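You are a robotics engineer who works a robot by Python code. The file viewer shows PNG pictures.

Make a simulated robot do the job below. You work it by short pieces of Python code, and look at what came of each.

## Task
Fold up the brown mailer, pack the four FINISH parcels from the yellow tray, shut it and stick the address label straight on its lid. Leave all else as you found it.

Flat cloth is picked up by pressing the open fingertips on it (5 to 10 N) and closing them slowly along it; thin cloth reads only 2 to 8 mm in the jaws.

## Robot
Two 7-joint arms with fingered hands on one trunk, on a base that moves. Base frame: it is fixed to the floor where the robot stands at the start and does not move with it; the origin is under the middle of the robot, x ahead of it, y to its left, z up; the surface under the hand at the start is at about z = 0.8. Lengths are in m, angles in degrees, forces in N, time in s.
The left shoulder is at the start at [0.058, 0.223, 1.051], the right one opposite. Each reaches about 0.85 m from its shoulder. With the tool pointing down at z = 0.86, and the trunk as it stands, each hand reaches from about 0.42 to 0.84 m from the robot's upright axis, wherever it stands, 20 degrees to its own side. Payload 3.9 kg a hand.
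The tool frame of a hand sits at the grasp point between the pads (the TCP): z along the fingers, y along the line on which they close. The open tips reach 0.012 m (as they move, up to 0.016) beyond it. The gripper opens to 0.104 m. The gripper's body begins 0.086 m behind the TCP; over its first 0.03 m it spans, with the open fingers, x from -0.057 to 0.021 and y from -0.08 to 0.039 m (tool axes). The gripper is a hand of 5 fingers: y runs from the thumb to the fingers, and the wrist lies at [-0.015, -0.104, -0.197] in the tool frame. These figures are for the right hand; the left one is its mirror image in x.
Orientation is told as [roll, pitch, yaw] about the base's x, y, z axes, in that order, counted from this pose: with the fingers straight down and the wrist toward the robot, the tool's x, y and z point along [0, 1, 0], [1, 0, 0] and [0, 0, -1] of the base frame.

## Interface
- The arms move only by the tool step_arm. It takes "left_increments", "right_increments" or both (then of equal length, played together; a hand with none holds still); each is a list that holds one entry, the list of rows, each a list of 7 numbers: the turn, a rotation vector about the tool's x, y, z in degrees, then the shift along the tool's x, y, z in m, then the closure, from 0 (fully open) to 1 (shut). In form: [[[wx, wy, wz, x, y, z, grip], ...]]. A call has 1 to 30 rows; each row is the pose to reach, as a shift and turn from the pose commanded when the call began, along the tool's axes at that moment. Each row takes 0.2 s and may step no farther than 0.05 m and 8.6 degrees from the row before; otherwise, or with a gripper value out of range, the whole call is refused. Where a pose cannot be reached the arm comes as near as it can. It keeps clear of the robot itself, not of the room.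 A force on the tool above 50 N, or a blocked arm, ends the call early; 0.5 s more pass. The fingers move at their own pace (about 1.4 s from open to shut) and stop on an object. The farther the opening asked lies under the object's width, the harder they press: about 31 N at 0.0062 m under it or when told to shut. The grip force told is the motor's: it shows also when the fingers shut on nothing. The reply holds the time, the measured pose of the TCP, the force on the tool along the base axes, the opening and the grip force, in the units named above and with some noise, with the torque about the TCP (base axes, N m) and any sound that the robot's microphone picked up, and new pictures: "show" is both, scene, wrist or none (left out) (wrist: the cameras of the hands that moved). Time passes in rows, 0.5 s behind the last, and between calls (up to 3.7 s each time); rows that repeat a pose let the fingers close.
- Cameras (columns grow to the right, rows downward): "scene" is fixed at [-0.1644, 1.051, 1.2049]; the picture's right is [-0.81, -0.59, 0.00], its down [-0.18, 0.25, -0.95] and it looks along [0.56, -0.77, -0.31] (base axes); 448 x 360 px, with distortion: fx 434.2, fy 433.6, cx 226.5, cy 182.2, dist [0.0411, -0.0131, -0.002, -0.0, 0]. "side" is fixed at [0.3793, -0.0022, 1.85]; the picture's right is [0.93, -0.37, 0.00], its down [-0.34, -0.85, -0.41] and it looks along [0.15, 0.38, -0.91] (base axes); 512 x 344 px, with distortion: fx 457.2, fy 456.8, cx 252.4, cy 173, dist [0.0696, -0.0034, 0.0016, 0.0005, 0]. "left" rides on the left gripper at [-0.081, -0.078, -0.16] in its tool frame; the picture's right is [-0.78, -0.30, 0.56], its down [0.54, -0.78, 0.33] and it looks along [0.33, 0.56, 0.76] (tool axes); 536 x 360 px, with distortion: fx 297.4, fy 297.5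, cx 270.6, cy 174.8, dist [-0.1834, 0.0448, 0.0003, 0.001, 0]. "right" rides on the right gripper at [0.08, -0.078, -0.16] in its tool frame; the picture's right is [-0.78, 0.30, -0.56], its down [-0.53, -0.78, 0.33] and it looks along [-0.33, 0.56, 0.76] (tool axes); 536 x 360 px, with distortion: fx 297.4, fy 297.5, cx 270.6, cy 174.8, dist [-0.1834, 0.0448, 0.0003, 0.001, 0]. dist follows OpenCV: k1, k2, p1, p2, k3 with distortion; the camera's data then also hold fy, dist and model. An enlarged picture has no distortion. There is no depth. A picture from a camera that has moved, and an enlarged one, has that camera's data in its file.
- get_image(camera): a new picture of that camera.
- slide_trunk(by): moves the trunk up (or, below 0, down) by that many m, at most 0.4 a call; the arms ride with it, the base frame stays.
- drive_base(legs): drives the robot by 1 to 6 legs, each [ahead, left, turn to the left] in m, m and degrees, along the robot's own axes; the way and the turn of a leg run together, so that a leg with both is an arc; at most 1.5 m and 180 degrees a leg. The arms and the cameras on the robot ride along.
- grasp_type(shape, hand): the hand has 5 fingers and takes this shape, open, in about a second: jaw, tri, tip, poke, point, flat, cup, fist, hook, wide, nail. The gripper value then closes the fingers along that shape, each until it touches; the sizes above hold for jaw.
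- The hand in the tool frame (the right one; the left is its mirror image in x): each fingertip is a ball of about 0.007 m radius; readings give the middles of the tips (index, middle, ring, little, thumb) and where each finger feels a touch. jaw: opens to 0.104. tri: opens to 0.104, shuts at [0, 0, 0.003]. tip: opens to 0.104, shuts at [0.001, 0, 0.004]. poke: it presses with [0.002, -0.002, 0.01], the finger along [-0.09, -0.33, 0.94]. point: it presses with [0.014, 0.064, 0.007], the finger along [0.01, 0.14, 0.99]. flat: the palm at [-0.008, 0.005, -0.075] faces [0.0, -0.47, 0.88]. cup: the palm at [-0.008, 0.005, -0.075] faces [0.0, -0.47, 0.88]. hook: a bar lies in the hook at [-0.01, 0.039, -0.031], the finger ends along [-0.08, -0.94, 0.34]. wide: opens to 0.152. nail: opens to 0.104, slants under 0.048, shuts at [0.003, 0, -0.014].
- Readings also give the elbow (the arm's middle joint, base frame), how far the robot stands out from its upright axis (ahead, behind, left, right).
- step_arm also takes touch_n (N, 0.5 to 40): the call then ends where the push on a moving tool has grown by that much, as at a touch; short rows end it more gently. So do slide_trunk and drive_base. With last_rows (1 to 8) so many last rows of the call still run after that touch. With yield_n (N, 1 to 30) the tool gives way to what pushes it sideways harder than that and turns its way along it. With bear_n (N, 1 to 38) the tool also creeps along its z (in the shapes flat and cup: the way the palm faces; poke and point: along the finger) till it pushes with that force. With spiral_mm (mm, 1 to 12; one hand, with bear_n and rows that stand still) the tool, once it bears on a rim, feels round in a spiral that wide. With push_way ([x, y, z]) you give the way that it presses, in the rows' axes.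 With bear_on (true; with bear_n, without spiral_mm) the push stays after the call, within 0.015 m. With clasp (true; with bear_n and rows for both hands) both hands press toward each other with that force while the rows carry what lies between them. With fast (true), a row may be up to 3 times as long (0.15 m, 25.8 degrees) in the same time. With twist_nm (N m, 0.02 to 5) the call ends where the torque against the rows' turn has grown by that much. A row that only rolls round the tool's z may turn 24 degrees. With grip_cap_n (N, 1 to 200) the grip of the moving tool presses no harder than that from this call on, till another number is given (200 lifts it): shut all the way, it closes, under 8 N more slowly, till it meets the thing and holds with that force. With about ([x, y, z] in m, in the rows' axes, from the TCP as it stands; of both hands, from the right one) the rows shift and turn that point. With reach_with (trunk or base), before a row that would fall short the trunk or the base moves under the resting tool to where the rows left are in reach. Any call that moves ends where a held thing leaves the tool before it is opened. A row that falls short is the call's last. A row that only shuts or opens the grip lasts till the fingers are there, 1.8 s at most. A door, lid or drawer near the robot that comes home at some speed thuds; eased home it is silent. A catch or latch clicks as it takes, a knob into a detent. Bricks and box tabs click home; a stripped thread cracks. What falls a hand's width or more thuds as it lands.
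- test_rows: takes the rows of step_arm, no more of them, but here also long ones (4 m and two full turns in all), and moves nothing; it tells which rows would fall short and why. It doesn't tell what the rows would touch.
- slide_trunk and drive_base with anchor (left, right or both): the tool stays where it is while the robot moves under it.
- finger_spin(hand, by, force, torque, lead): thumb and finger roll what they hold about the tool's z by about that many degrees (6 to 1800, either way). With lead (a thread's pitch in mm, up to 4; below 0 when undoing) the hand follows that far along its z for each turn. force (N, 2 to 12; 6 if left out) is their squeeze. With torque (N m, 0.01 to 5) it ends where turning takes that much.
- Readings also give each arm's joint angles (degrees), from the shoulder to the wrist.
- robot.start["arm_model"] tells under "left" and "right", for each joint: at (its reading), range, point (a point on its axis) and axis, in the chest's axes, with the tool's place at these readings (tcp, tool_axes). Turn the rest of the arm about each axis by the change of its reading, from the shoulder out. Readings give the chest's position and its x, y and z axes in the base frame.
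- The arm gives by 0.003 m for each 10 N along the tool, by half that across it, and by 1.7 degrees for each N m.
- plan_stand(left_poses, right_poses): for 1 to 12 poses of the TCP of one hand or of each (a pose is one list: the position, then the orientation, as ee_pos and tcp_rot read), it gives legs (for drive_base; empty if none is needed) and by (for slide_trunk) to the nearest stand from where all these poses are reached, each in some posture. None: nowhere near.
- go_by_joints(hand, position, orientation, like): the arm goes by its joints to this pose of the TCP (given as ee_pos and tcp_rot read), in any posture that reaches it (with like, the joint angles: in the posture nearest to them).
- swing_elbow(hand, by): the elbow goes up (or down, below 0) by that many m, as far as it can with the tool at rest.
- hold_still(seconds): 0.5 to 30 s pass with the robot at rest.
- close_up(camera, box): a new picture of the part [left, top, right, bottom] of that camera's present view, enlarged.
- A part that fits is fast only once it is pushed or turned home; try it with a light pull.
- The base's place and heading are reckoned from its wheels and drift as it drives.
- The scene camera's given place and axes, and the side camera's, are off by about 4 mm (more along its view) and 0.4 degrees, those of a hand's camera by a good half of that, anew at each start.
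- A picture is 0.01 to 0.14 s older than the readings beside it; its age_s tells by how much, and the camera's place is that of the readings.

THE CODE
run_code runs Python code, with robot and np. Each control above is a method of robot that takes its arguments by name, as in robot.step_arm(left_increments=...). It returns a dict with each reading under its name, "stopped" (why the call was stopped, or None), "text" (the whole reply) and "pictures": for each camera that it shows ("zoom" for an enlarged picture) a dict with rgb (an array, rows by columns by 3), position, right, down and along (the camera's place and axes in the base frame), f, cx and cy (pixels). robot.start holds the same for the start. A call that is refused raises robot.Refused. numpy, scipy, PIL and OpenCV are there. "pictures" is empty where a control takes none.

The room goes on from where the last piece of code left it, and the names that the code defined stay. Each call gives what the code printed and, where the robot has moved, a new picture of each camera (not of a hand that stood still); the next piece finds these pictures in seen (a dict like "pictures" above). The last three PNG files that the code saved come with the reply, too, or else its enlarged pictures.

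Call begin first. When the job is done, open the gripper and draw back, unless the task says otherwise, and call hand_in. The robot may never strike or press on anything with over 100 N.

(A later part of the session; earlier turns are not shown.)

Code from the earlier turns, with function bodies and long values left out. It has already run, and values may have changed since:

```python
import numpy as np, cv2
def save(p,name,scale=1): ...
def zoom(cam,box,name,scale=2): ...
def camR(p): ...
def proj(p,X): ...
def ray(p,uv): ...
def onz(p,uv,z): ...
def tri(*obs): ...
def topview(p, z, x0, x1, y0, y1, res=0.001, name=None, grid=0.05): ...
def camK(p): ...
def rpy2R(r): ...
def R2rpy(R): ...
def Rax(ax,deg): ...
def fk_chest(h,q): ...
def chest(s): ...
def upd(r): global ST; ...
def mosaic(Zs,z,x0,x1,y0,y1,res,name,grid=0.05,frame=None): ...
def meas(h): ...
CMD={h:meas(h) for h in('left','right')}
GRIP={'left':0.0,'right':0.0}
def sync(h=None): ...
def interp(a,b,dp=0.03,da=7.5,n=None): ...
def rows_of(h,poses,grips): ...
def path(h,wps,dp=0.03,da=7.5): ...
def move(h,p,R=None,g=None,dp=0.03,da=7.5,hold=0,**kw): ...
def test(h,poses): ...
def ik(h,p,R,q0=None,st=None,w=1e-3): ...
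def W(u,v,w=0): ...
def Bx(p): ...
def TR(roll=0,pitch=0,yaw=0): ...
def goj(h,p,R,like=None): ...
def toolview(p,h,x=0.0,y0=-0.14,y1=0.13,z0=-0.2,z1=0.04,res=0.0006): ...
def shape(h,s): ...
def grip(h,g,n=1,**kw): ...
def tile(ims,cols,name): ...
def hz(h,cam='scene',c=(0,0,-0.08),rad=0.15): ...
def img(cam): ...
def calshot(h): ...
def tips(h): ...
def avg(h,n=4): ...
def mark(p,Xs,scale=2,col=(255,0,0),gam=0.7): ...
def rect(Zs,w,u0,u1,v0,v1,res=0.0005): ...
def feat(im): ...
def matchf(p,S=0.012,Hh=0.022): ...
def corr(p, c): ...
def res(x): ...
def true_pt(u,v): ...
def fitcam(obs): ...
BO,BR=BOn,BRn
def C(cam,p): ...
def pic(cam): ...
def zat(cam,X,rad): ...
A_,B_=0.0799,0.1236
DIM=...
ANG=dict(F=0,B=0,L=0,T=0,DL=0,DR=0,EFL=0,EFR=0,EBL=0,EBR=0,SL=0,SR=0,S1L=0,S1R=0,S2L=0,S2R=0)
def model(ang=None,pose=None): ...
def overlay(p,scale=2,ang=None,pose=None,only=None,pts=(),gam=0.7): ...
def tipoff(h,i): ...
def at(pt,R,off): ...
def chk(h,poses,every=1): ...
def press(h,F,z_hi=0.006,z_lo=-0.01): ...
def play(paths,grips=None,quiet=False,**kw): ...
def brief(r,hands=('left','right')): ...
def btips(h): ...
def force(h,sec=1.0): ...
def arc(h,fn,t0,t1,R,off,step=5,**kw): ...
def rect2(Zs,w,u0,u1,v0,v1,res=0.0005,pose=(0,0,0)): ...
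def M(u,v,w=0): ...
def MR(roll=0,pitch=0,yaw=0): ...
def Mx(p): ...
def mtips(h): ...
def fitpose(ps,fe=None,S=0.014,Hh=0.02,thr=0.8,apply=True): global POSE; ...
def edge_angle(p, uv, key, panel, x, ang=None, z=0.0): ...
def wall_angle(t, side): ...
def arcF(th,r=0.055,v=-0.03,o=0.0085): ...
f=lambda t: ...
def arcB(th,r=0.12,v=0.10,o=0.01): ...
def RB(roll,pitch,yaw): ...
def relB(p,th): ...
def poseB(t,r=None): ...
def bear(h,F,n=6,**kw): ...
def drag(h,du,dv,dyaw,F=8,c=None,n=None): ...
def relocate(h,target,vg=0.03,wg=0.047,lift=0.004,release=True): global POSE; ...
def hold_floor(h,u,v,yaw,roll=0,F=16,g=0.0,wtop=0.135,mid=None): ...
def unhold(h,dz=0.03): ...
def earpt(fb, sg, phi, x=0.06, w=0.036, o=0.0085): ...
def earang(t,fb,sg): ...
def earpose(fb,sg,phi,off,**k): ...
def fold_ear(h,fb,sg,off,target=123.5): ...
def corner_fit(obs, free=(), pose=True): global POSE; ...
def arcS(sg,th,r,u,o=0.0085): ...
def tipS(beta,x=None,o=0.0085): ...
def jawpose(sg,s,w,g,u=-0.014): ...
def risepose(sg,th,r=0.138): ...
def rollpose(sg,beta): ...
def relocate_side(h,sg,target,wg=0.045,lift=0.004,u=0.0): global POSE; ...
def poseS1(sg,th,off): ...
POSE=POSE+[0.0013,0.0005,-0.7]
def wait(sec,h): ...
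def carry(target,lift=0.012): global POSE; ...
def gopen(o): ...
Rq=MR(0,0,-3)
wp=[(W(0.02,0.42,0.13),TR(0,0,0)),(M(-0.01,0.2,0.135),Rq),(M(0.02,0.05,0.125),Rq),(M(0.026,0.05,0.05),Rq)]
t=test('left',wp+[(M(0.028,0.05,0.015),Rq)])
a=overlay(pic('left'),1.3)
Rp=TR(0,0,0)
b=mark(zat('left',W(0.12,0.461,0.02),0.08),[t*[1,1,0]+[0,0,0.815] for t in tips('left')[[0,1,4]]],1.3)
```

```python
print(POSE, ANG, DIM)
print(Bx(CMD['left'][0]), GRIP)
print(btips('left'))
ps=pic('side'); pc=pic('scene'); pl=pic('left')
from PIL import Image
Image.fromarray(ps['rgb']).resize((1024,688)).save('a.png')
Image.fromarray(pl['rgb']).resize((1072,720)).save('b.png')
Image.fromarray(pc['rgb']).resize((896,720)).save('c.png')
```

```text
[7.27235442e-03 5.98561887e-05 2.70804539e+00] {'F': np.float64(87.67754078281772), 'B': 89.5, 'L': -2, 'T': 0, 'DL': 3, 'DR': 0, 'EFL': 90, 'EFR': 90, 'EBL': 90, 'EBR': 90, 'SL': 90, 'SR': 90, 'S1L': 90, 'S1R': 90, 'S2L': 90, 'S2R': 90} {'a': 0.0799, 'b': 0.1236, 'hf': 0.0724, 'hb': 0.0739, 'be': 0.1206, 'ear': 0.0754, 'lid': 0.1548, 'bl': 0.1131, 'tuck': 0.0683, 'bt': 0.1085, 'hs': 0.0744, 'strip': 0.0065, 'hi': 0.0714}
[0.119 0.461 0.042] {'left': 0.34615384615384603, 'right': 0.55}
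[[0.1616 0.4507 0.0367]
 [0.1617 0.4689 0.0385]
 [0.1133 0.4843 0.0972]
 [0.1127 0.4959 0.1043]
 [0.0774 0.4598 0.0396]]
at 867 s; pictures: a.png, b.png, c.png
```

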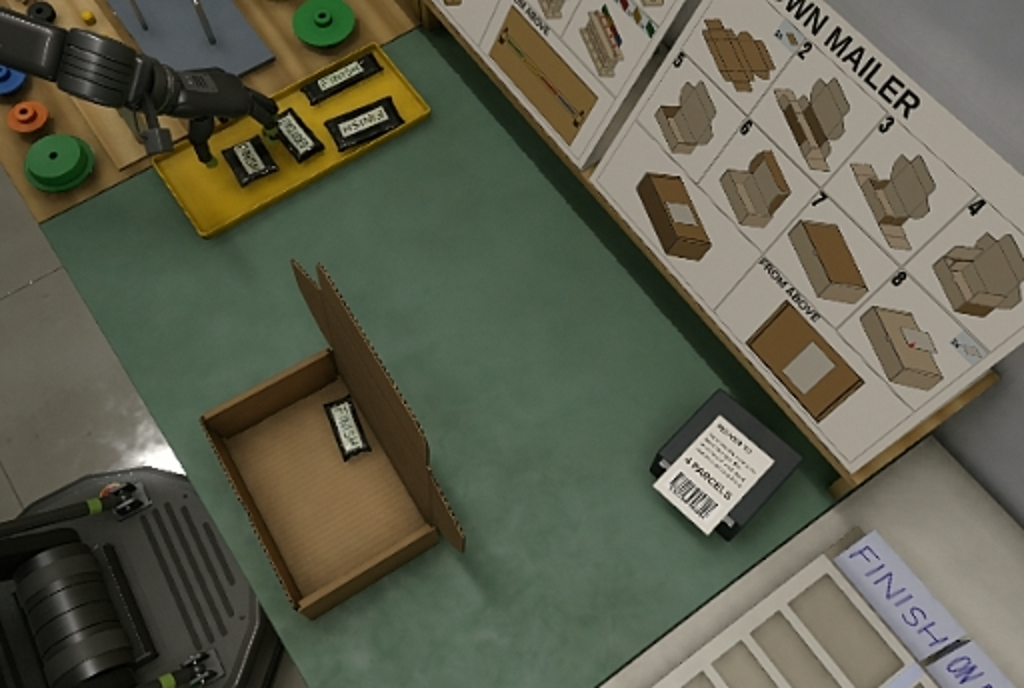

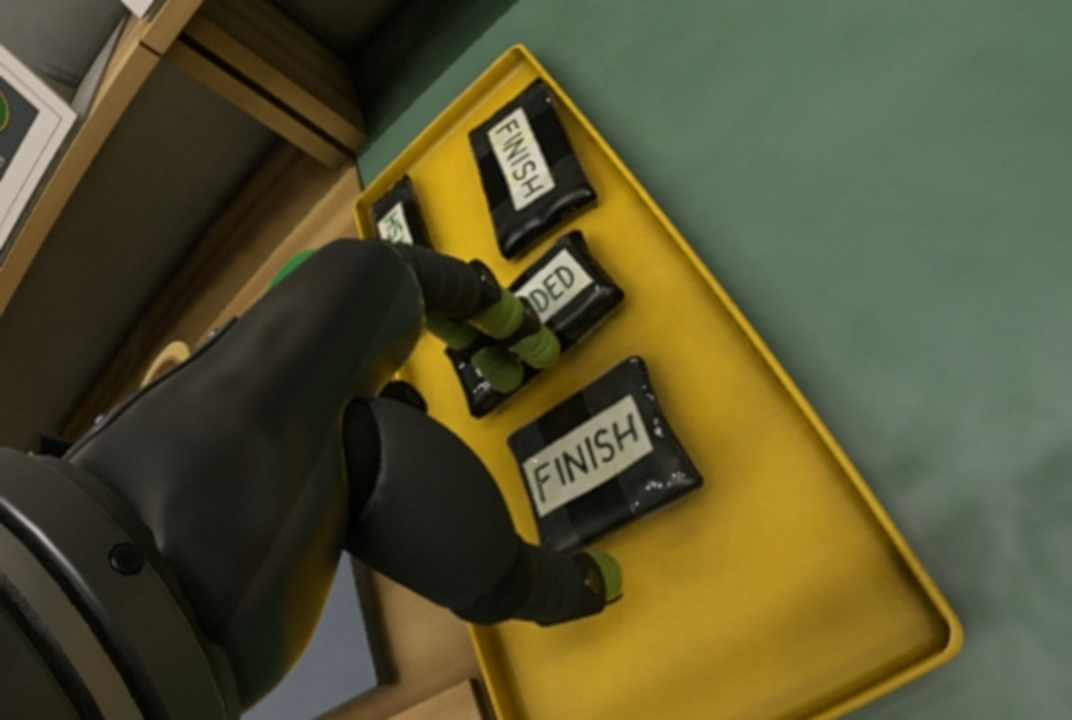

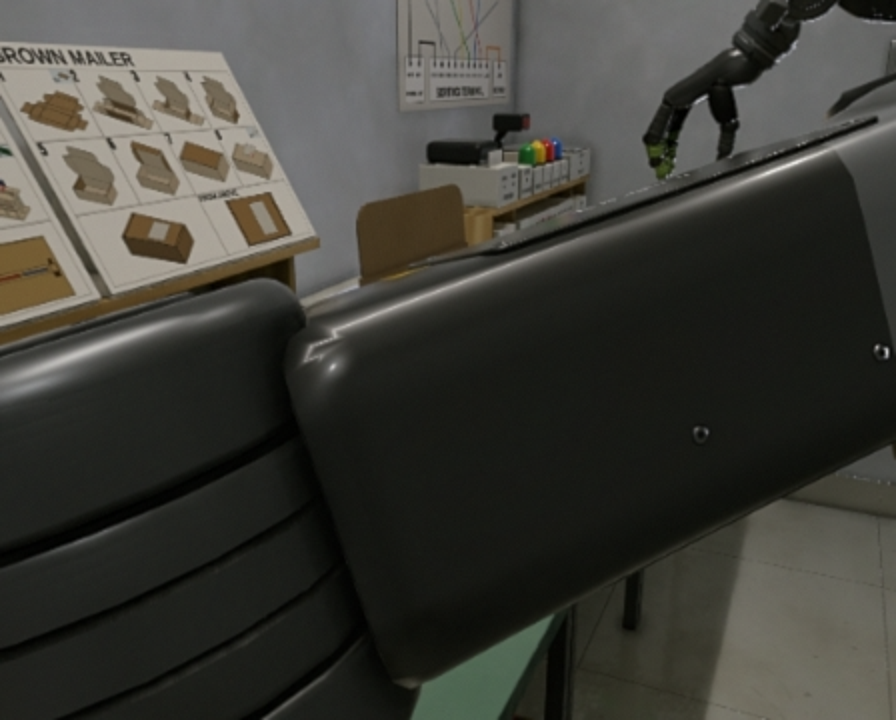

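```python
r=move('left',W(0.119,0.461,0.0155),dp=0.003,touch_n=3)
print(btips('left'))
r=grip('left',1.0,grip_cap_n=10)
print(r['text'][:900])
print(btips('left'))
```

```text
# ['left_touch: [-, [0.0131, 0.0412, 0.0113], -, -, [-0.0041, -0.0471, 0.0115]]']
t=870.8 stop=stopped in row 9 (left hand): the force on the tool changed by as much
  left: box=[0.1221, 0.4592, 0.0152] rpy=[0.3, -0.4, 0.1] F=[0.7, -0.8, 0.8] open=0.07 gf=0.0 q=[68, 55, -89, 96, 41, -50, 60]
[[0.1634 0.4498 0.0099]
 [0.1635 0.468  0.0117]
 [0.1149 0.4834 0.0703]
 [0.1143 0.4951 0.0773]
 [0.0792 0.459  0.0126]]
  # ['left_mean force: [0.01, 0.03, 1.0]', 'left_touch: [-, -, -, -, [-0.004, -0.0408, 0.0122]]']
t=871.5 stop=None
  left: box=[0.1205, 0.4596, 0.016] rpy=[0.2, -0.3, -0.0] F=[0.1, -0.5, 1.7] open=0.059 gf=0.0 q=[68, 55, -89, 96, 41, -50, 60]
clock: 871.5
left_ee_pos: [0.337, 0.8114, 0.816]
left_tcp_rot: [0.2, -0.3, 8.0]
left_wrist_force: [0.2, -0.5, 1.7]
left_mean force: [0.01, 0.03, 1.0]
left_torque: [0.03, 0.09, -0.01]
left_opening: 0.059
left_grasp_force: 0.0
left_shape: tri
left_fingertips: [[-0.0084, 0.037, 0.0041], [0.0092, 0.0331, 0.0041], [0.0245, -0.0067, -0.055], [0.0362, -0.0073, -0.062], [0.0001, -0.0368, 0.0028]]
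left_touch: [-, -, -, -, [-0.004, -0.0408, 0.0122]]
left_joint angles: [68.0, 55.2, -88.9, 96.3, 40.9, -49.6, 59.8]
left_elbow: [-0.0158, 0.9625, 1.1052]
right_ee_pos: [0.2365, 0.0172, 1.0997]
right_tcp_rot: [0.0, 0.0, 8.1]
right_wrist_force: [0.3, 0.8, 0.1]
right_mean force: [0.27, 0.14, 0.0]
right_torque: [0.0, 0.01, 0.0]
right_opening: 0.0467
right_grasp_force: 0.0
right_shape: jaw
right_fingertips: [[0.0055, 0.0304, 0.0042], [-0.0107, 0.0304, 0.0045], [-0.0281, 0.0307, 0.0005], [-0.0418, 0.0333, -0.
[[0.1575 0.4513 0.0121]
 [0.1536 0.4689 0.0121]
 [0.1135 0.484  0.071 ]
 [0.1129 0.4956 0.0781]
 [0.0837 0.4598 0.013 ]]
at 872 s; pictures: scene, left, side
```

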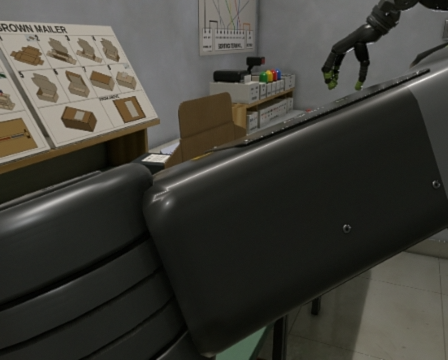

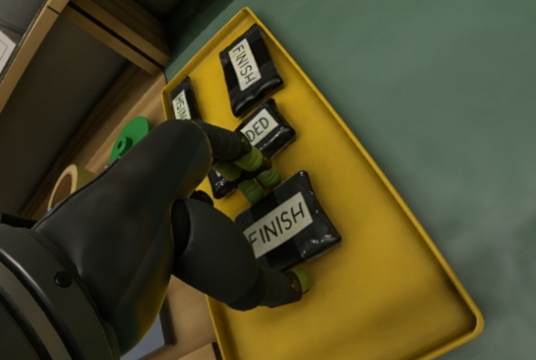

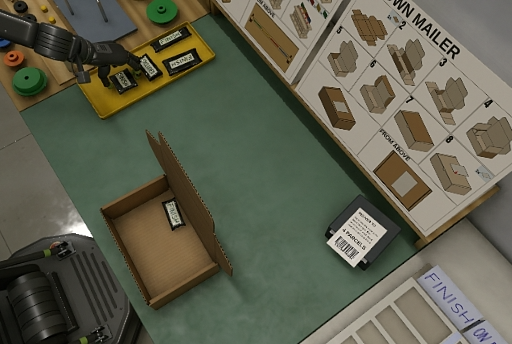

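```python
print(Bx(CMD['left'][0]))
r=move('left',W(0.1205,0.461,0.0175),g=1.0,hold=6)
print(btips('left'))
print(r['left_touch'], r['left_opening'], r['left_grasp_force'])
```

```text
[0.12205219 0.45922315 0.0152    ]
  # ['left_mean force: [0.06, 0.04, -0.31]', 'left_touch: [[-0.0093, 0.0261, 0.0048], [0.008, 0.0255, 0.0035], -, -, [0.0002, -0.0308, 0.0043]]']
t=873.1 stop=None
  left: box=[0.1179, 0.4627, 0.019] rpy=[0.3, -0.3, 0.1] F=[-0.3, -0.8, -0.6] open=0.0492 gf=10.2 q=[68, 56, -89, 97, 41, -50, 60]
[[0.1493 0.454  0.0151]
 [0.1478 0.4716 0.0154]
 [0.11   0.4874 0.0816]
 [0.1097 0.4989 0.0875]
 [0.0831 0.4622 0.0154]]
[[-0.0093, 0.0261, 0.0048], [0.008, 0.0255, 0.0035], None, None, [0.0002, -0.0308, 0.0043]] 0.0492 10.2
at 873 s; pictures: scene, left, side
```

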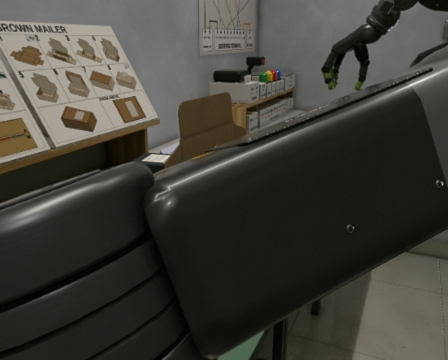

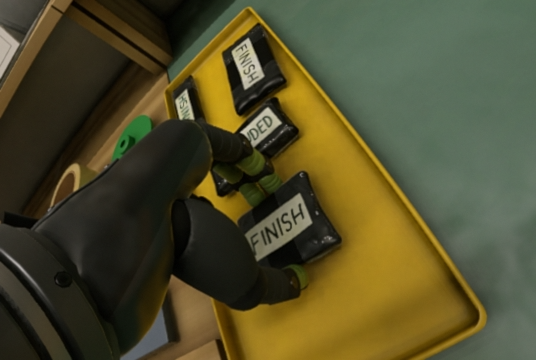

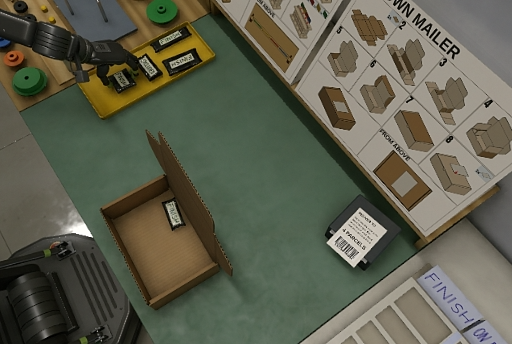

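```python
r=move('left',W(0.1205,0.461,0.05),dp=0.008)
r=move('left',W(0.10,0.44,0.135),dp=0.02,hold=3)
print(r['left_touch'], r['left_opening'], r['left_grasp_force'])
sync('left')
z=zat('side',M(0,0,0.08),0.22)
overlay(z,2).save('a.png')
print(z['rgb'].shape)
```

```text
# ['left_touch: [[-0.0089, 0.0263, 0.0053], [0.0074, 0.025, 0.004], -, -, [0.0006, -0.03, 0.0038]]']
t=874.5 stop=None
  left: box=[0.1205, 0.4621, 0.0505] rpy=[0.1, -0.4, 0.2] F=[-0.1, 0.4, -0.6] open=0.0492 gf=10.0 q=[71, 57, -87, 100, 44, -53, 58]
  # ['left_mean force: [-0.19, 0.1, -0.65]', 'left_touch: [[-0.0087, 0.0254, 0.0047], [0.0077, 0.0246, 0.0038], -, -, [0.0004, -0.0295, 0.0039]]']
t=876.1 stop=None
  left: box=[0.1001, 0.4425, 0.136] rpy=[0.3, -0.3, 0.2] F=[0.1, -0.5, 0.7] open=0.0492 gf=9.9 q=[80, 60, -84, 110, 52, -65, 57]
[[-0.0087, 0.0254, 0.0047], [0.0077, 0.0246, 0.0038], None, None, [0.0004, -0.0295, 0.0039]] 0.0492 9.9
(346, 512, 3)
at 876 s; pictures: scene, left, side, a.png
```

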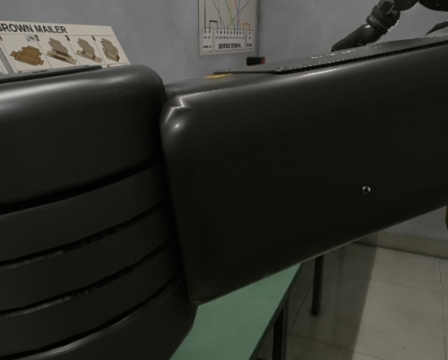

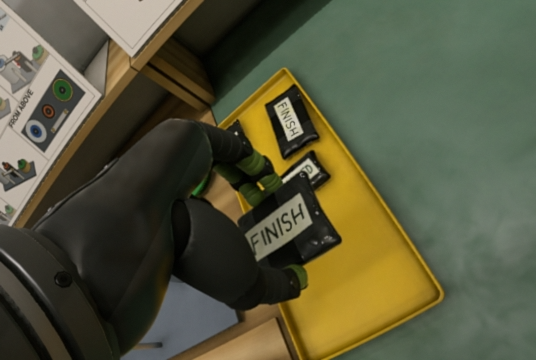

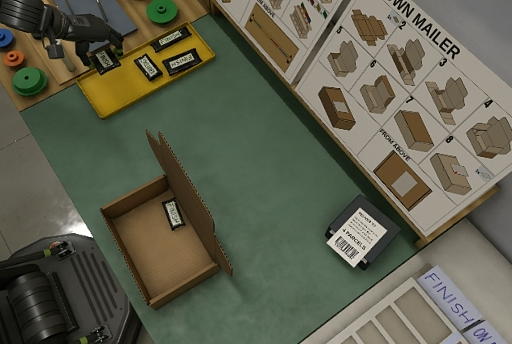

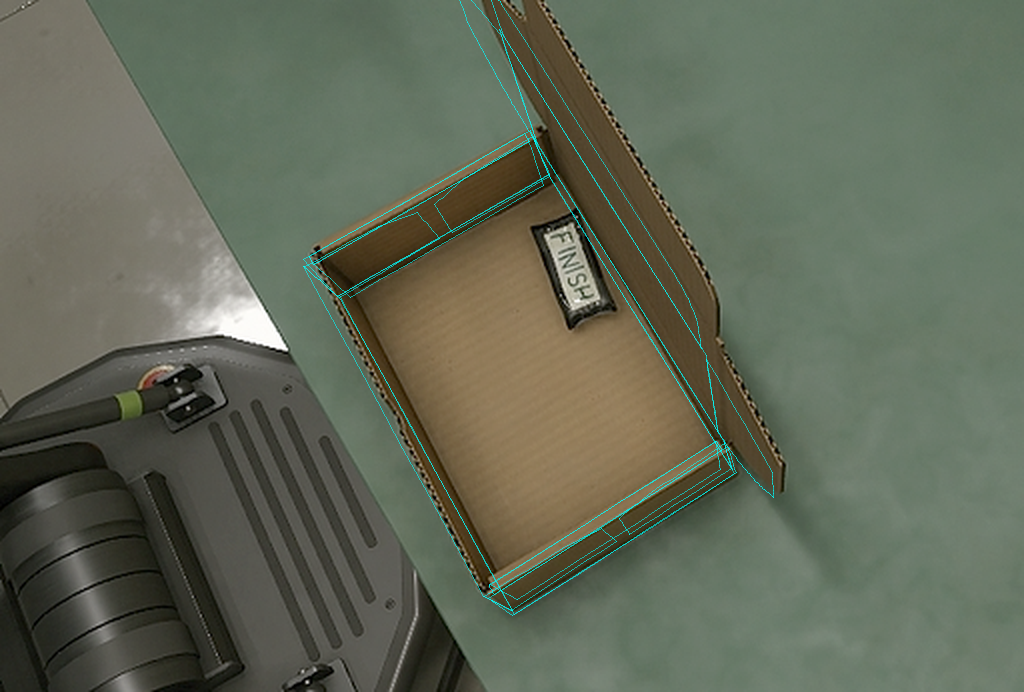

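```python
hf,hb,be=DIM['hf'],DIM['hb'],DIM['be']
def corners4():
    pts=[M(-A_,be,hf),M(-A_,-be,hf),M(A_,be,hb),M(A_,-be,hb)]
    zs=[zat('side',p,0.04) for p in pts]
    return zs
zs=corners4()
tile([overlay(z,1) for z in zs],2,'a.png')
tile([Image.fromarray(z['rgb']) for z in zs],2,'b.png')
print([z['rgb'].shape for z in zs])
```

```text
[(346, 512, 3), (346, 512, 3), (346, 512, 3), (346, 512, 3)]
at 876 s; pictures: a.png, b.png
```

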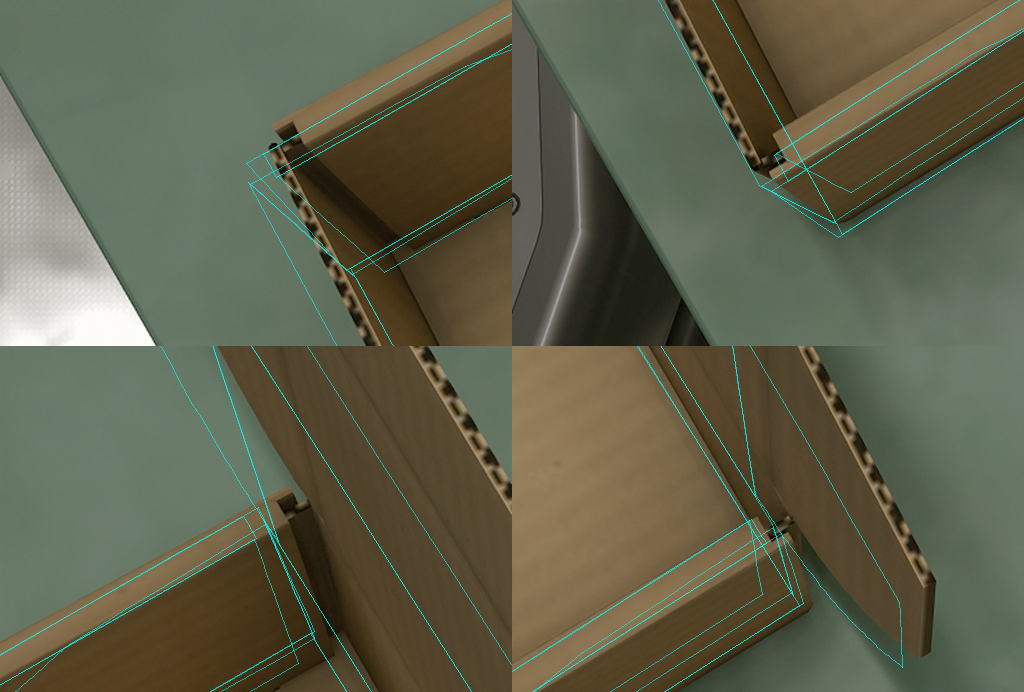

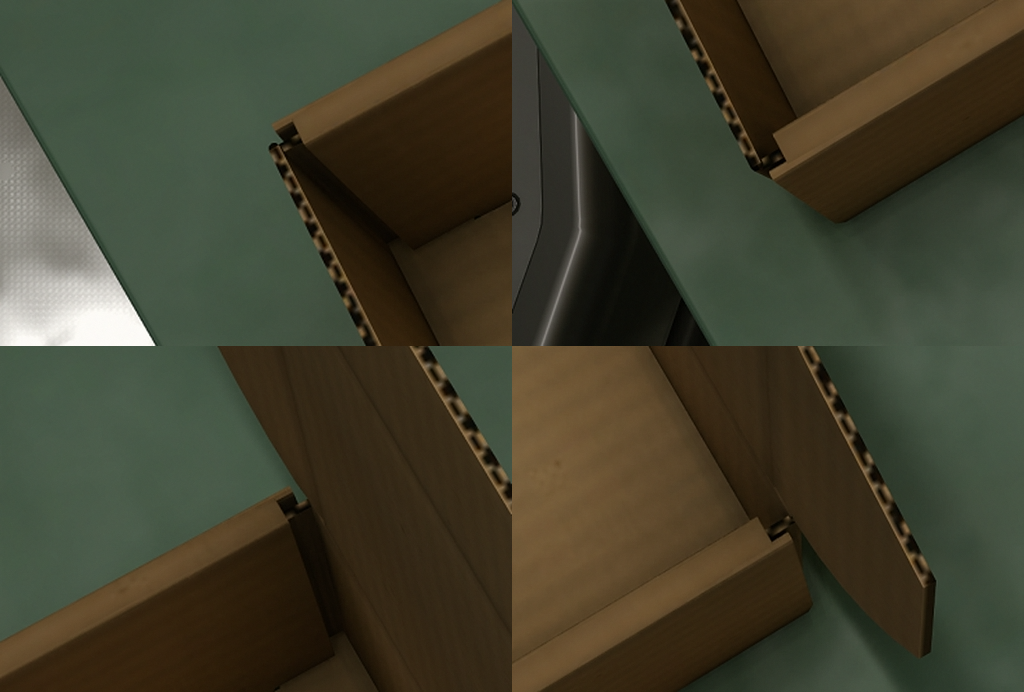

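```python
res=corner_fit([(zs[0],'F',(hf,-be,0),(274,147)),(zs[1],'F',(hf,be,0),(757-512,166)),(zs[2],'B',(hb,be,0),(309,503-346)),(zs[3],'B',(hb,-be,0),(794-512,518-346))],free=('F','B'))
print(res); print(POSE,ANG)
```

```text
[-0.0049  0.0019  1.1132] {'F': np.float64(101.0), 'B': np.float64(73.8)} [ 1.1  2.6 -0.  -0.1  1.3 -1.8 -2.4 -0.6]
None
[-0.00487413  0.00191049  1.11318001] {'F': np.float64(100.95436982449843), 'B': np.float64(73.80139570200153), 'L': -2, 'T': 0, 'DL': 3, 'DR': 0, 'EFL': 90, 'EFR': 90, 'EBL': 90, 'EBR': 90, 'SL': 90, 'SR': 90, 'S1L': 90, 'S1R': 90, 'S2L': 90, 'S2R': 90}
at 876 s; pictures: none, as the robot has not moved
```

```python
ANG['F']=88.0; ANG['B']=88.5
POSE[:]=[0.01,0,1.0]
corner_fit([(zs[0],'F',(hf,-be,0),(274,147)),(zs[1],'F',(hf,be,0),(757-512,166)),(zs[2],'B',(hb,be,0),(309,503-346)),(zs[3],'B',(hb,-be,0),(794-512,518-346))])
print(POSE)
tile([overlay(z_,1) for z_ in zs],2,'a.png')
overlay(z,2).save('b.png')
```

```text
[0.0125 0.0015 1.0609] {} [ 5.8  0.3  4.3 -0.7 -3.8 -1.7 -6.8  2.7]
[0.01253636 0.00149317 1.06093446]
at 876 s; pictures: a.png, b.png
```

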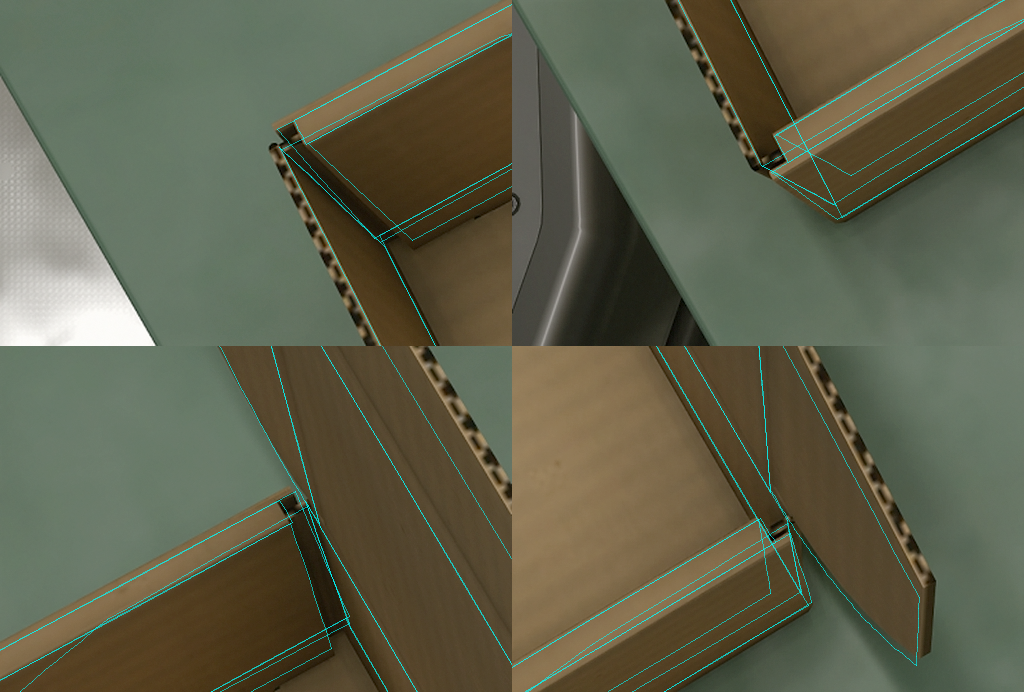

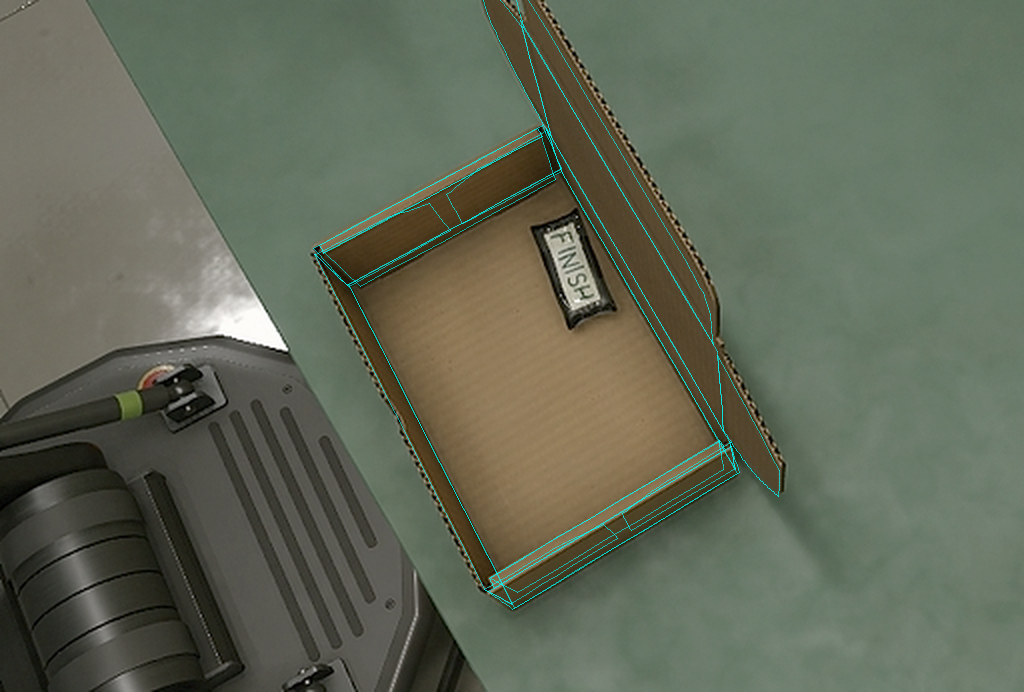

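```python
ANG['F']=87.0; ANG['B']=88.0; ANG['L']=-3
wps=[(W(0.02,0.33,0.14),TR(0,0,-45)),(M(-0.015,0.2,0.14),MR(0,0,-90)),(M(-0.008,0.052,0.135),MR(0,0,-90))]
ps_=path('left',wps,0.03,7.5)
print(len(ps_), test('left',ps_))
ps2=ps_+[(M(-0.008,0.052,w),MR(0,0,-90)) for w in (0.1,0.06,0.02)]
print(test('left',ps2))
```

```text
18 every row is in reach
left fingertips at the last pose, as now bent (base frame): [[0.273, 0.36, 0.933], [0.29, 0.363, 0.933], [0.3, 0.399, 1.003], [0.312, 0.402, 1.007], [0.271, 0.426, 0.934]]
every row is in reach
left fingertips at the last pose, as now bent (base frame): [[0.273, 0.359, 0.818], [0.29, 0.363, 0.818], [0.3, 0.399, 0.888], [0.312, 0.402, 0.892], [0.271, 0.426, 0.819]]
at 876 s; pictures: scene, side
```

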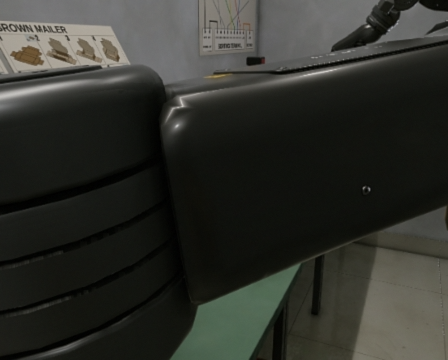

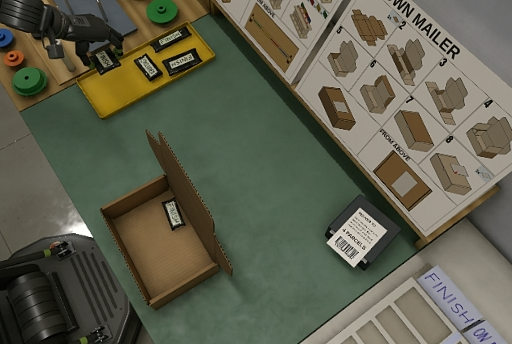

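```python
r=play({'left':ps_},{'left':1.0})
print(mtips('left'))
```

```text
# ['left_touch: [[-0.0085, 0.0268, 0.005], [0.0095, 0.0252, 0.0055], -, -, [0.0001, -0.0289, 0.0045]]']
t=880.9 stop=None
  left: box=[0.0033, 0.0516, 0.1373] rpy=[0.1, -0.3, -89.2] F=[-0.4, 0.1, 0.0] open=0.0485 gf=9.9 q=[83, 12, -88, 89, 90, -54, -15]
[[-0.0174  0.0191  0.1335]
 [ 0.0003  0.0203  0.1337]
 [ 0.0169  0.0548  0.2032]
 [ 0.0281  0.0549  0.2071]
 [-0.0091  0.0855  0.1341]]
at 881 s; pictures: scene, left, side
```

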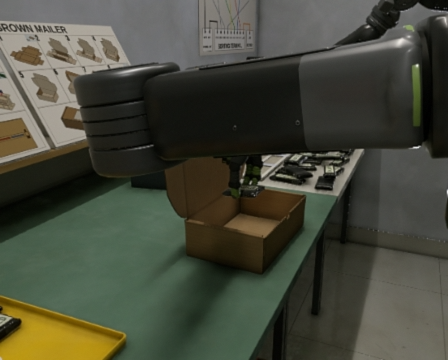

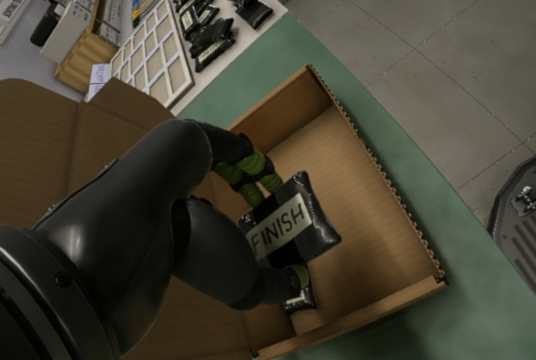

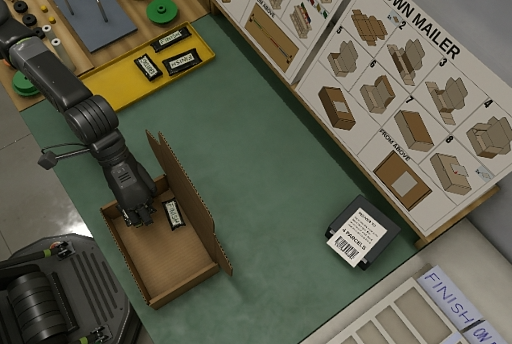

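```python
sync('left')
r=move('left',M(-0.008,0.050,0.04),MR(0,0,-90),dp=0.015)
r=move('left',M(-0.008,0.050,0.0185),MR(0,0,-90),dp=0.003,touch_n=2)
print(mtips('left'))
r=move('left',CMD['left'][0]+[0,0,0.001],g=gopen(0.059),hold=5)
print(mtips('left'))
```

```text
# ['left_touch: [[-0.0086, 0.0258, 0.0049], [0.0092, 0.025, 0.0054], -, -, [0.0004, -0.0294, 0.0042]]']
t=882.7 stop=None
  left: box=[0.0022, 0.053, 0.0399] rpy=[0.1, 0.0, -88.6] F=[0.1, -0.4, -0.4] open=0.0485 gf=9.2 q=[74, 11, -93, 84, 85, -46, -20]
  # ['left_touch: [[-0.009, 0.0259, 0.0054], [0.008, 0.0256, 0.0051], -, -, [-0.0001, -0.031, 0.0037]]']
t=884.8 stop=None
  left: box=[0.0016, 0.0513, 0.018] rpy=[0.1, 0.0, -88.6] F=[-0.8, 0.5, 0.3] open=0.0482 gf=10.3 q=[71, 10, -93, 82, 84, -45, -21]
[[-0.0187  0.0188  0.0141]
 [-0.0014  0.0199  0.0138]
 [ 0.0152  0.0545  0.0839]
 [ 0.0264  0.0546  0.0879]
 [-0.0104  0.0853  0.0149]]
  # ['left_mean force: [0.1, -0.09, 0.14]']
t=887.0 stop=None
  left: box=[0.0026, 0.0516, 0.0183] rpy=[0.1, 0.0, -88.6] F=[-0.0, 0.7, 1.0] open=0.0591 gf=0.0 q=[72, 10, -93, 82, 84, -45, -21]
[[-0.018   0.0128  0.0141]
 [-0.0003  0.0141  0.0143]
 [ 0.0161  0.0576  0.0741]
 [ 0.0269  0.0577  0.0806]
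 [-0.0096  0.0884  0.015 ]]
at 887 s; pictures: scene, left, side
```

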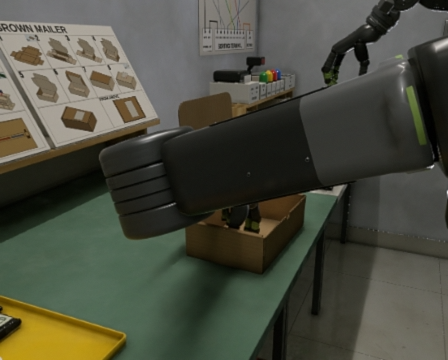

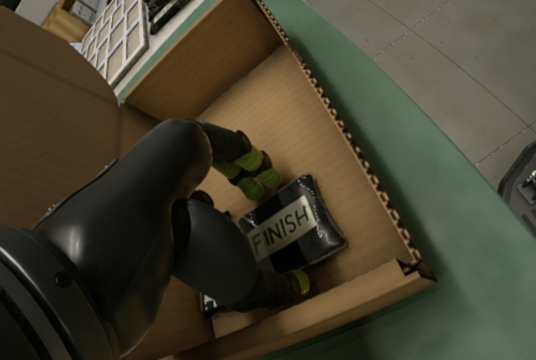

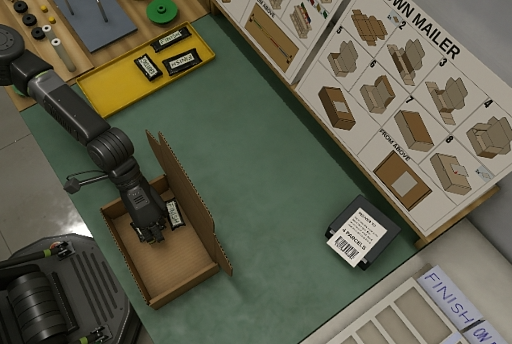

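```python
r=move('left',M(-0.008,0.050,0.14),MR(0,0,-90),dp=0.02)
r=move('left',M(-0.02,0.22,0.15),MR(0,0,-90),dp=0.03)
sync('left')
print(r['text'][-1500:])
def pose6(p,R):
    from scipy.spatial.transform import Rotation as Ro
    R0=np.array([[0,1,0],[1,0,0],[0,0,-1]]).T
    e=Ro.from_matrix(R@R0.T).as_euler('xyz',degrees=True)
    return [float(x) for x in list(p)+list(e)]
print(pose6(*CMD['left']), r['left_ee_pos'], r['left_tcp_rot'])
q=robot.plan_stand(left_poses=[pose6(W(0.286,0.445,0.018),TR(0,0,-93)),pose6(W(0.294,0.51,0.018),TR(0,0,-87)),pose6(W(0.294,0.51,0.12),TR(0,0,-87))])
print(q['text'] if isinstance(q,dict) else q)
```

```text
t=888.9 stop=None
  left: box=[0.0022, 0.0528, 0.1391] rpy=[0.0, 0.3, -88.6] F=[-0.4, 0.6, 0.8] open=0.0591 gf=0.1 q=[84, 12, -88, 89, 90, -54, -14]
t=890.5 stop=None
  left: box=[-0.0147, 0.2214, 0.15] rpy=[0.1, 0.2, -88.6] F=[-0.5, -0.9, 0.4] open=0.0591 gf=0.0 q=[82, 41, -84, 109, 97, -58, -25]
clock: 890.5
left_ee_pos: [0.2363, 0.5566, 0.95]
left_tcp_rot: [0.1, 0.2, -80.6]
left_wrist_force: [-0.4, -1.0, 0.4]
left_torque: [0.04, -0.01, 0.01]
left_opening: 0.0591
left_grasp_force: 0.0
left_shape: tri
left_fingertips: [[-0.0092, 0.0374, 0.0042], [0.0085, 0.0362, 0.004], [0.0253, -0.0072, -0.0558], [0.0361, -0.0072, -0.0622], [-0.0004, -0.0381, 0.0033]]
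left_joint angles: [81.6, 40.6, -84.3, 108.9, 97.1, -57.5, -25.2]
left_elbow: [0.0664, 0.9118, 1.1426]
right_ee_pos: [0.2368, 0.0183, 1.1]
right_tcp_rot: [0.0, 0.0, 8.1]
right_wrist_force: [-0.2, -0.5, -0.8]
right_torque: [0.03, -0.04, 0.01]
right_opening: 0.0467
right_grasp_force: 0.0
right_shape: jaw
right_fingertips: [[0.0055, 0.0304, 0.0042], [-0.0107, 0.0304, 0.0045], [-0.0281, 0.0307, 0.0005], [-0.0418, 0.0333, -0.0112], [0.0, -0.0312, 0.003]]
right_joint angles: [62.1, 114.6, -49.0, 117.5, 101.3, -59.7, 9.4]
right_elbow: [-0.1613, -0.0759, 1.2574]
left joints allow a turn about the tool's z of: [160.0, -170.0]
trunk travel left (down, up): [-0.302, 0.09]
robot x, y, heading: [-0.1521, 0.4581, 8.3]
stands out: [0.459, 0.367, 0.486, 0.593]
chest position: [-0.1727, 0.4526, 1.1873]
chest axes: [[0.9897, 0.1402, -0.0303], [-0.1402, 0.9901, 0.0009], [0.0301, 0.0034, 0.9995]]
[0.2363, 0.5566, 0.95, 0.09999999999999377, 0.200000000000013, -80.6] [0.2363, 0.5566, 0.95] [0.1, 0.2, -80.6]
legs: [[0.075, 0.15, 0.0], [0.0, 0.0, -30.0]]
by: -0.1
at 891 s; pictures: scene, left, side
```

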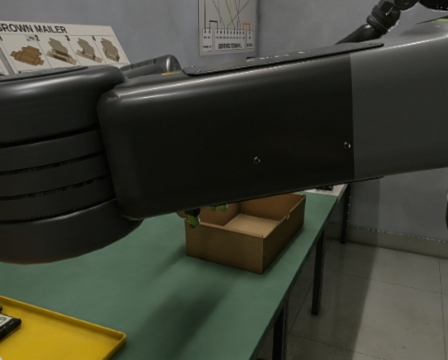

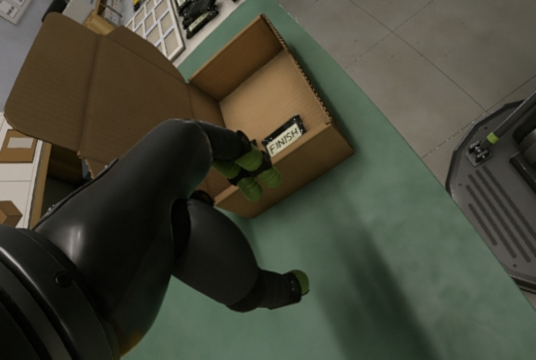

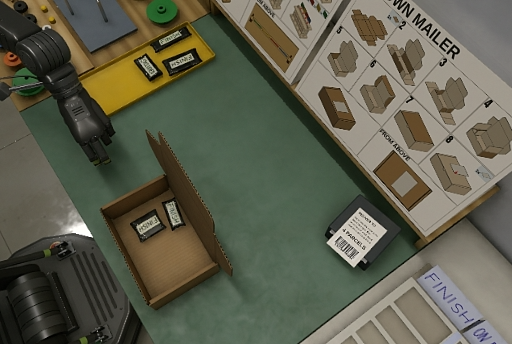

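```python
ps_=path('left',[(W(0.08,0.40,0.16),TR(0,0,-90))],0.03,7.5)
print(test('left',ps_)[:60])
r=play({'left':ps_},{'left':GRIP['left']})
r=robot.slide_trunk(by=-0.09,anchor='left'); upd(r); print(r['stopped'], r['left_ee_pos'], r['right_ee_pos'])
r=robot.drive_base(legs=[[0.015,0.04,0],[0,0,-35]],anchor='left'); upd(r); print(r['stopped']); print(r['text'][-700:])
sync()
print(Bx(CMD['left'][0]),Bx(CMD['right'][0]))
```

```text
every row is in reach
left fingertips at the last pose, as n
t=892.5 stop=None
  left: box=[0.0828, 0.4008, 0.1611] rpy=[-0.1, -0.2, -90.5] F=[0.2, 0.4, -1.3] open=0.0591 gf=0.2 q=[80, 50, -78, 81, 115, -75, -64]
None [0.3066, 0.7476, 0.9609] [0.2374, 0.0177, 1.0104]
None
36, 1.0097]
right_tcp_rot: [0.0, 0.0, -28.1]
right_wrist_force: [0.4, 0.8, -0.3]
right_torque: [0.0, -0.03, 0.01]
right_opening: 0.0467
right_grasp_force: 0.1
right_shape: jaw
right_fingertips: [[0.0055, 0.0304, 0.0042], [-0.0107, 0.0304, 0.0045], [-0.0281, 0.0307, 0.0005], [-0.0418, 0.0333, -0.0112], [0.0, -0.0312, 0.003]]
right_joint angles: [62.9, 122.0, -48.7, 120.0, 107.3, -54.4, 5.6]
right_elbow: [-0.4566, 0.0898, 1.1959]
trunk travel left (down, up): [-0.214, 0.178]
robot x, y, heading: [-0.1423, 0.4962, -28.0]
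stands out: [0.387, 0.411, 0.597, 0.578]
chest position: [-0.142, 0.4979, 1.0969]
chest axes: [[0.8764, -0.4684, -0.1124], [0.4714, 0.8819, -0.0001], [0.0992, -0.0529, 0.9937]]
[0.08390679 0.39339657 0.1591    ] [-0.42755498 -0.36704909  0.2097    ]
at 901 s; pictures: scene, right, left, side
```

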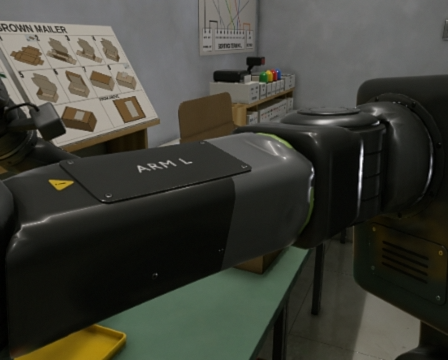

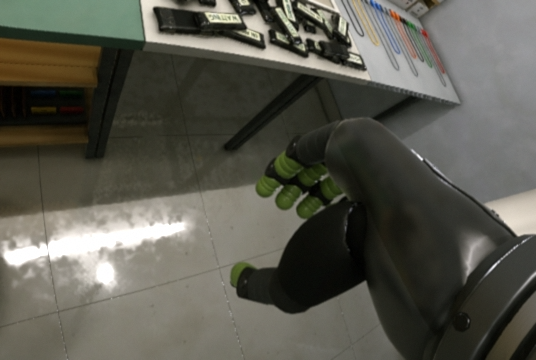

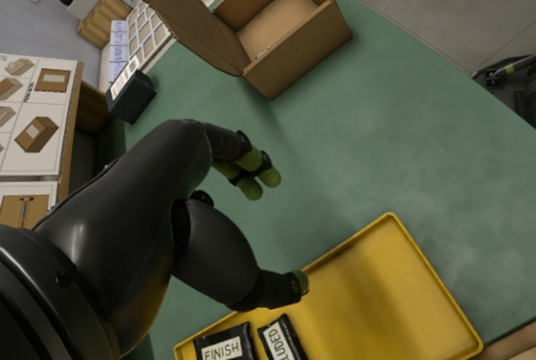

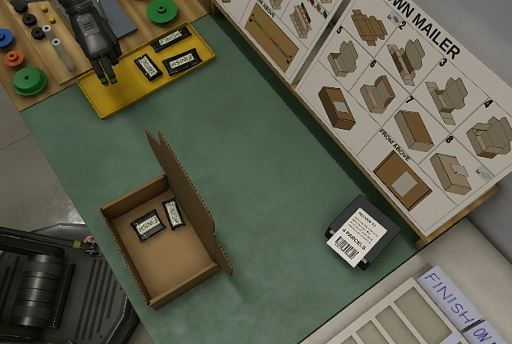

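```python
T=tips('left'); print(btips('left'))
z=zat('side',CMD['left'][0],0.07)
a=mark(z,list(T),1)
pl=pic('left')
pk=[W(0.286+du,0.436+dv,0.012) for du in (-.05,.05) for dv in (-.026,.026)]+[M(-A_,be,hf),M(A_,be,hb),M(-A_,-be,hf)]
b=mark(pl,pk,2)
b.save('b.png'); a.resize((1024,692)).save('a.png')
for tgt,yaw in (((0.286,0.445),-93),((0.294,0.52),-87)):
    ps_=path('left',[(W(tgt[0]-0.02,tgt[1],0.09),TR(0,0,yaw)),(W(*tgt,0.016),TR(0,0,yaw))],0.03,7.5)
    print(test('left',ps_)[:400])
```

```text
[[0.0737 0.3562 0.1552]
 [0.0914 0.357  0.1552]
 [0.1098 0.4002 0.2147]
 [0.1206 0.4    0.221 ]
 [0.0845 0.4315 0.1556]]
every row is in reach
left fingertips at the last pose, as now bent (base frame): [[0.498, 0.78, 0.813], [0.516, 0.782, 0.813], [0.528, 0.827, 0.873], [0.539, 0.829, 0.879], [0.5, 0.855, 0.814]]
every row is in reach
left fingertips at the last pose, as now bent (base frame): [[0.499, 0.855, 0.813], [0.517, 0.859, 0.813], [0.524, 0.904, 0.873], [0.535, 0.908, 0.879], [0.494, 0.93, 0.814]]
at 901 s; pictures: scene, side, b.png, a.png
```

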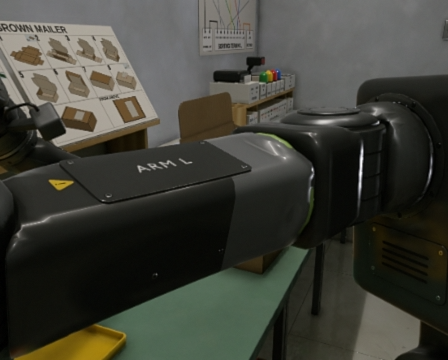

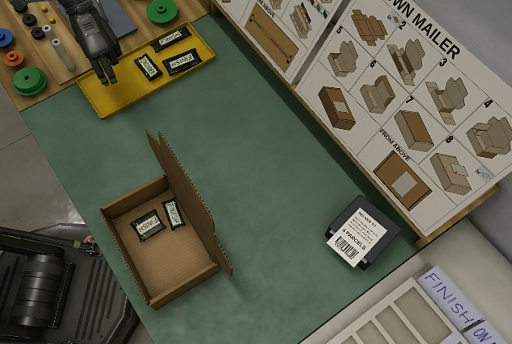

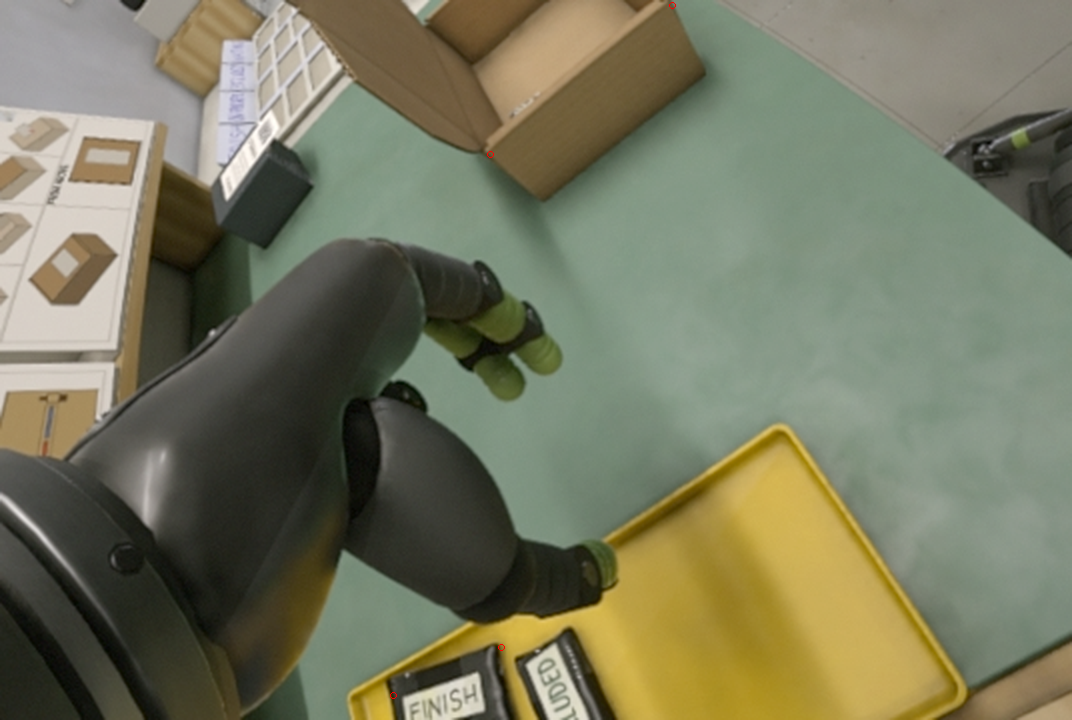

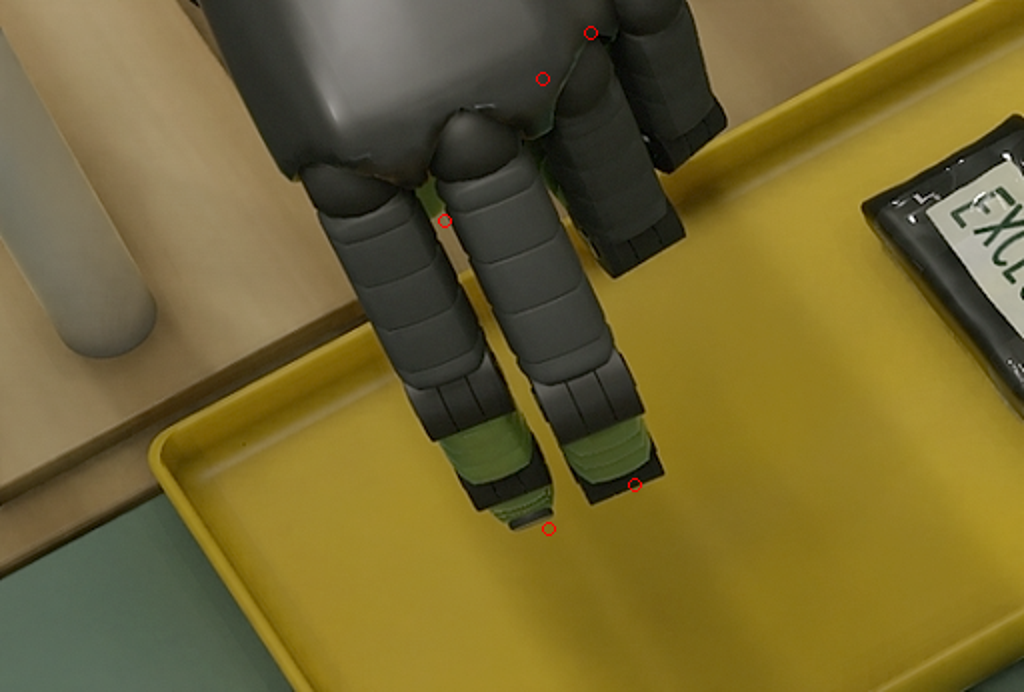

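```python
r=move('left',W(0.20,0.43,0.11),TR(0,0,-90))
v1=pic('left')
r=move('left',W(0.30,0.40,0.10),TR(0,0,-90),quiet=True)
v2=pic('left')
r=move('left',W(0.32,0.46,0.07),TR(0,0,-90))
v3=pic('left')
for i,v in enumerate((v1,v2,v3)):
    Image.fromarray(v['rgb']).save(f'v{i}.png')
ims=[]
for v in (v1,v2,v3):
    mosaic([v],0.014,0.15,0.40,0.37,0.58,0.0005,'t.png',frame=(BO,BR))
    ims.append(Image.open('t.png').copy())
tile(ims,3,'a.png')
tile([Image.fromarray(v['rgb']) for v in (v1,v2,v3)],2,'b.png')
```

```text
t=903.6 stop=None
  left: box=[0.2007, 0.4272, 0.1116] rpy=[0.1, 0.2, -90.1] F=[-0.1, 0.0, 0.4] open=0.0591 gf=0.1 q=[88, 98, -80, 90, 124, -75, -66]
t=906.0 stop=None
  left: box=[0.3215, 0.4567, 0.0728] rpy=[0.1, -0.1, -90.0] F=[0.5, 0.7, 0.9] open=0.0591 gf=0.0 q=[87, 76, -81, 44, 126, -86, -87]
at 906 s; pictures: scene, left, side, t.png, a.png, b.png
```

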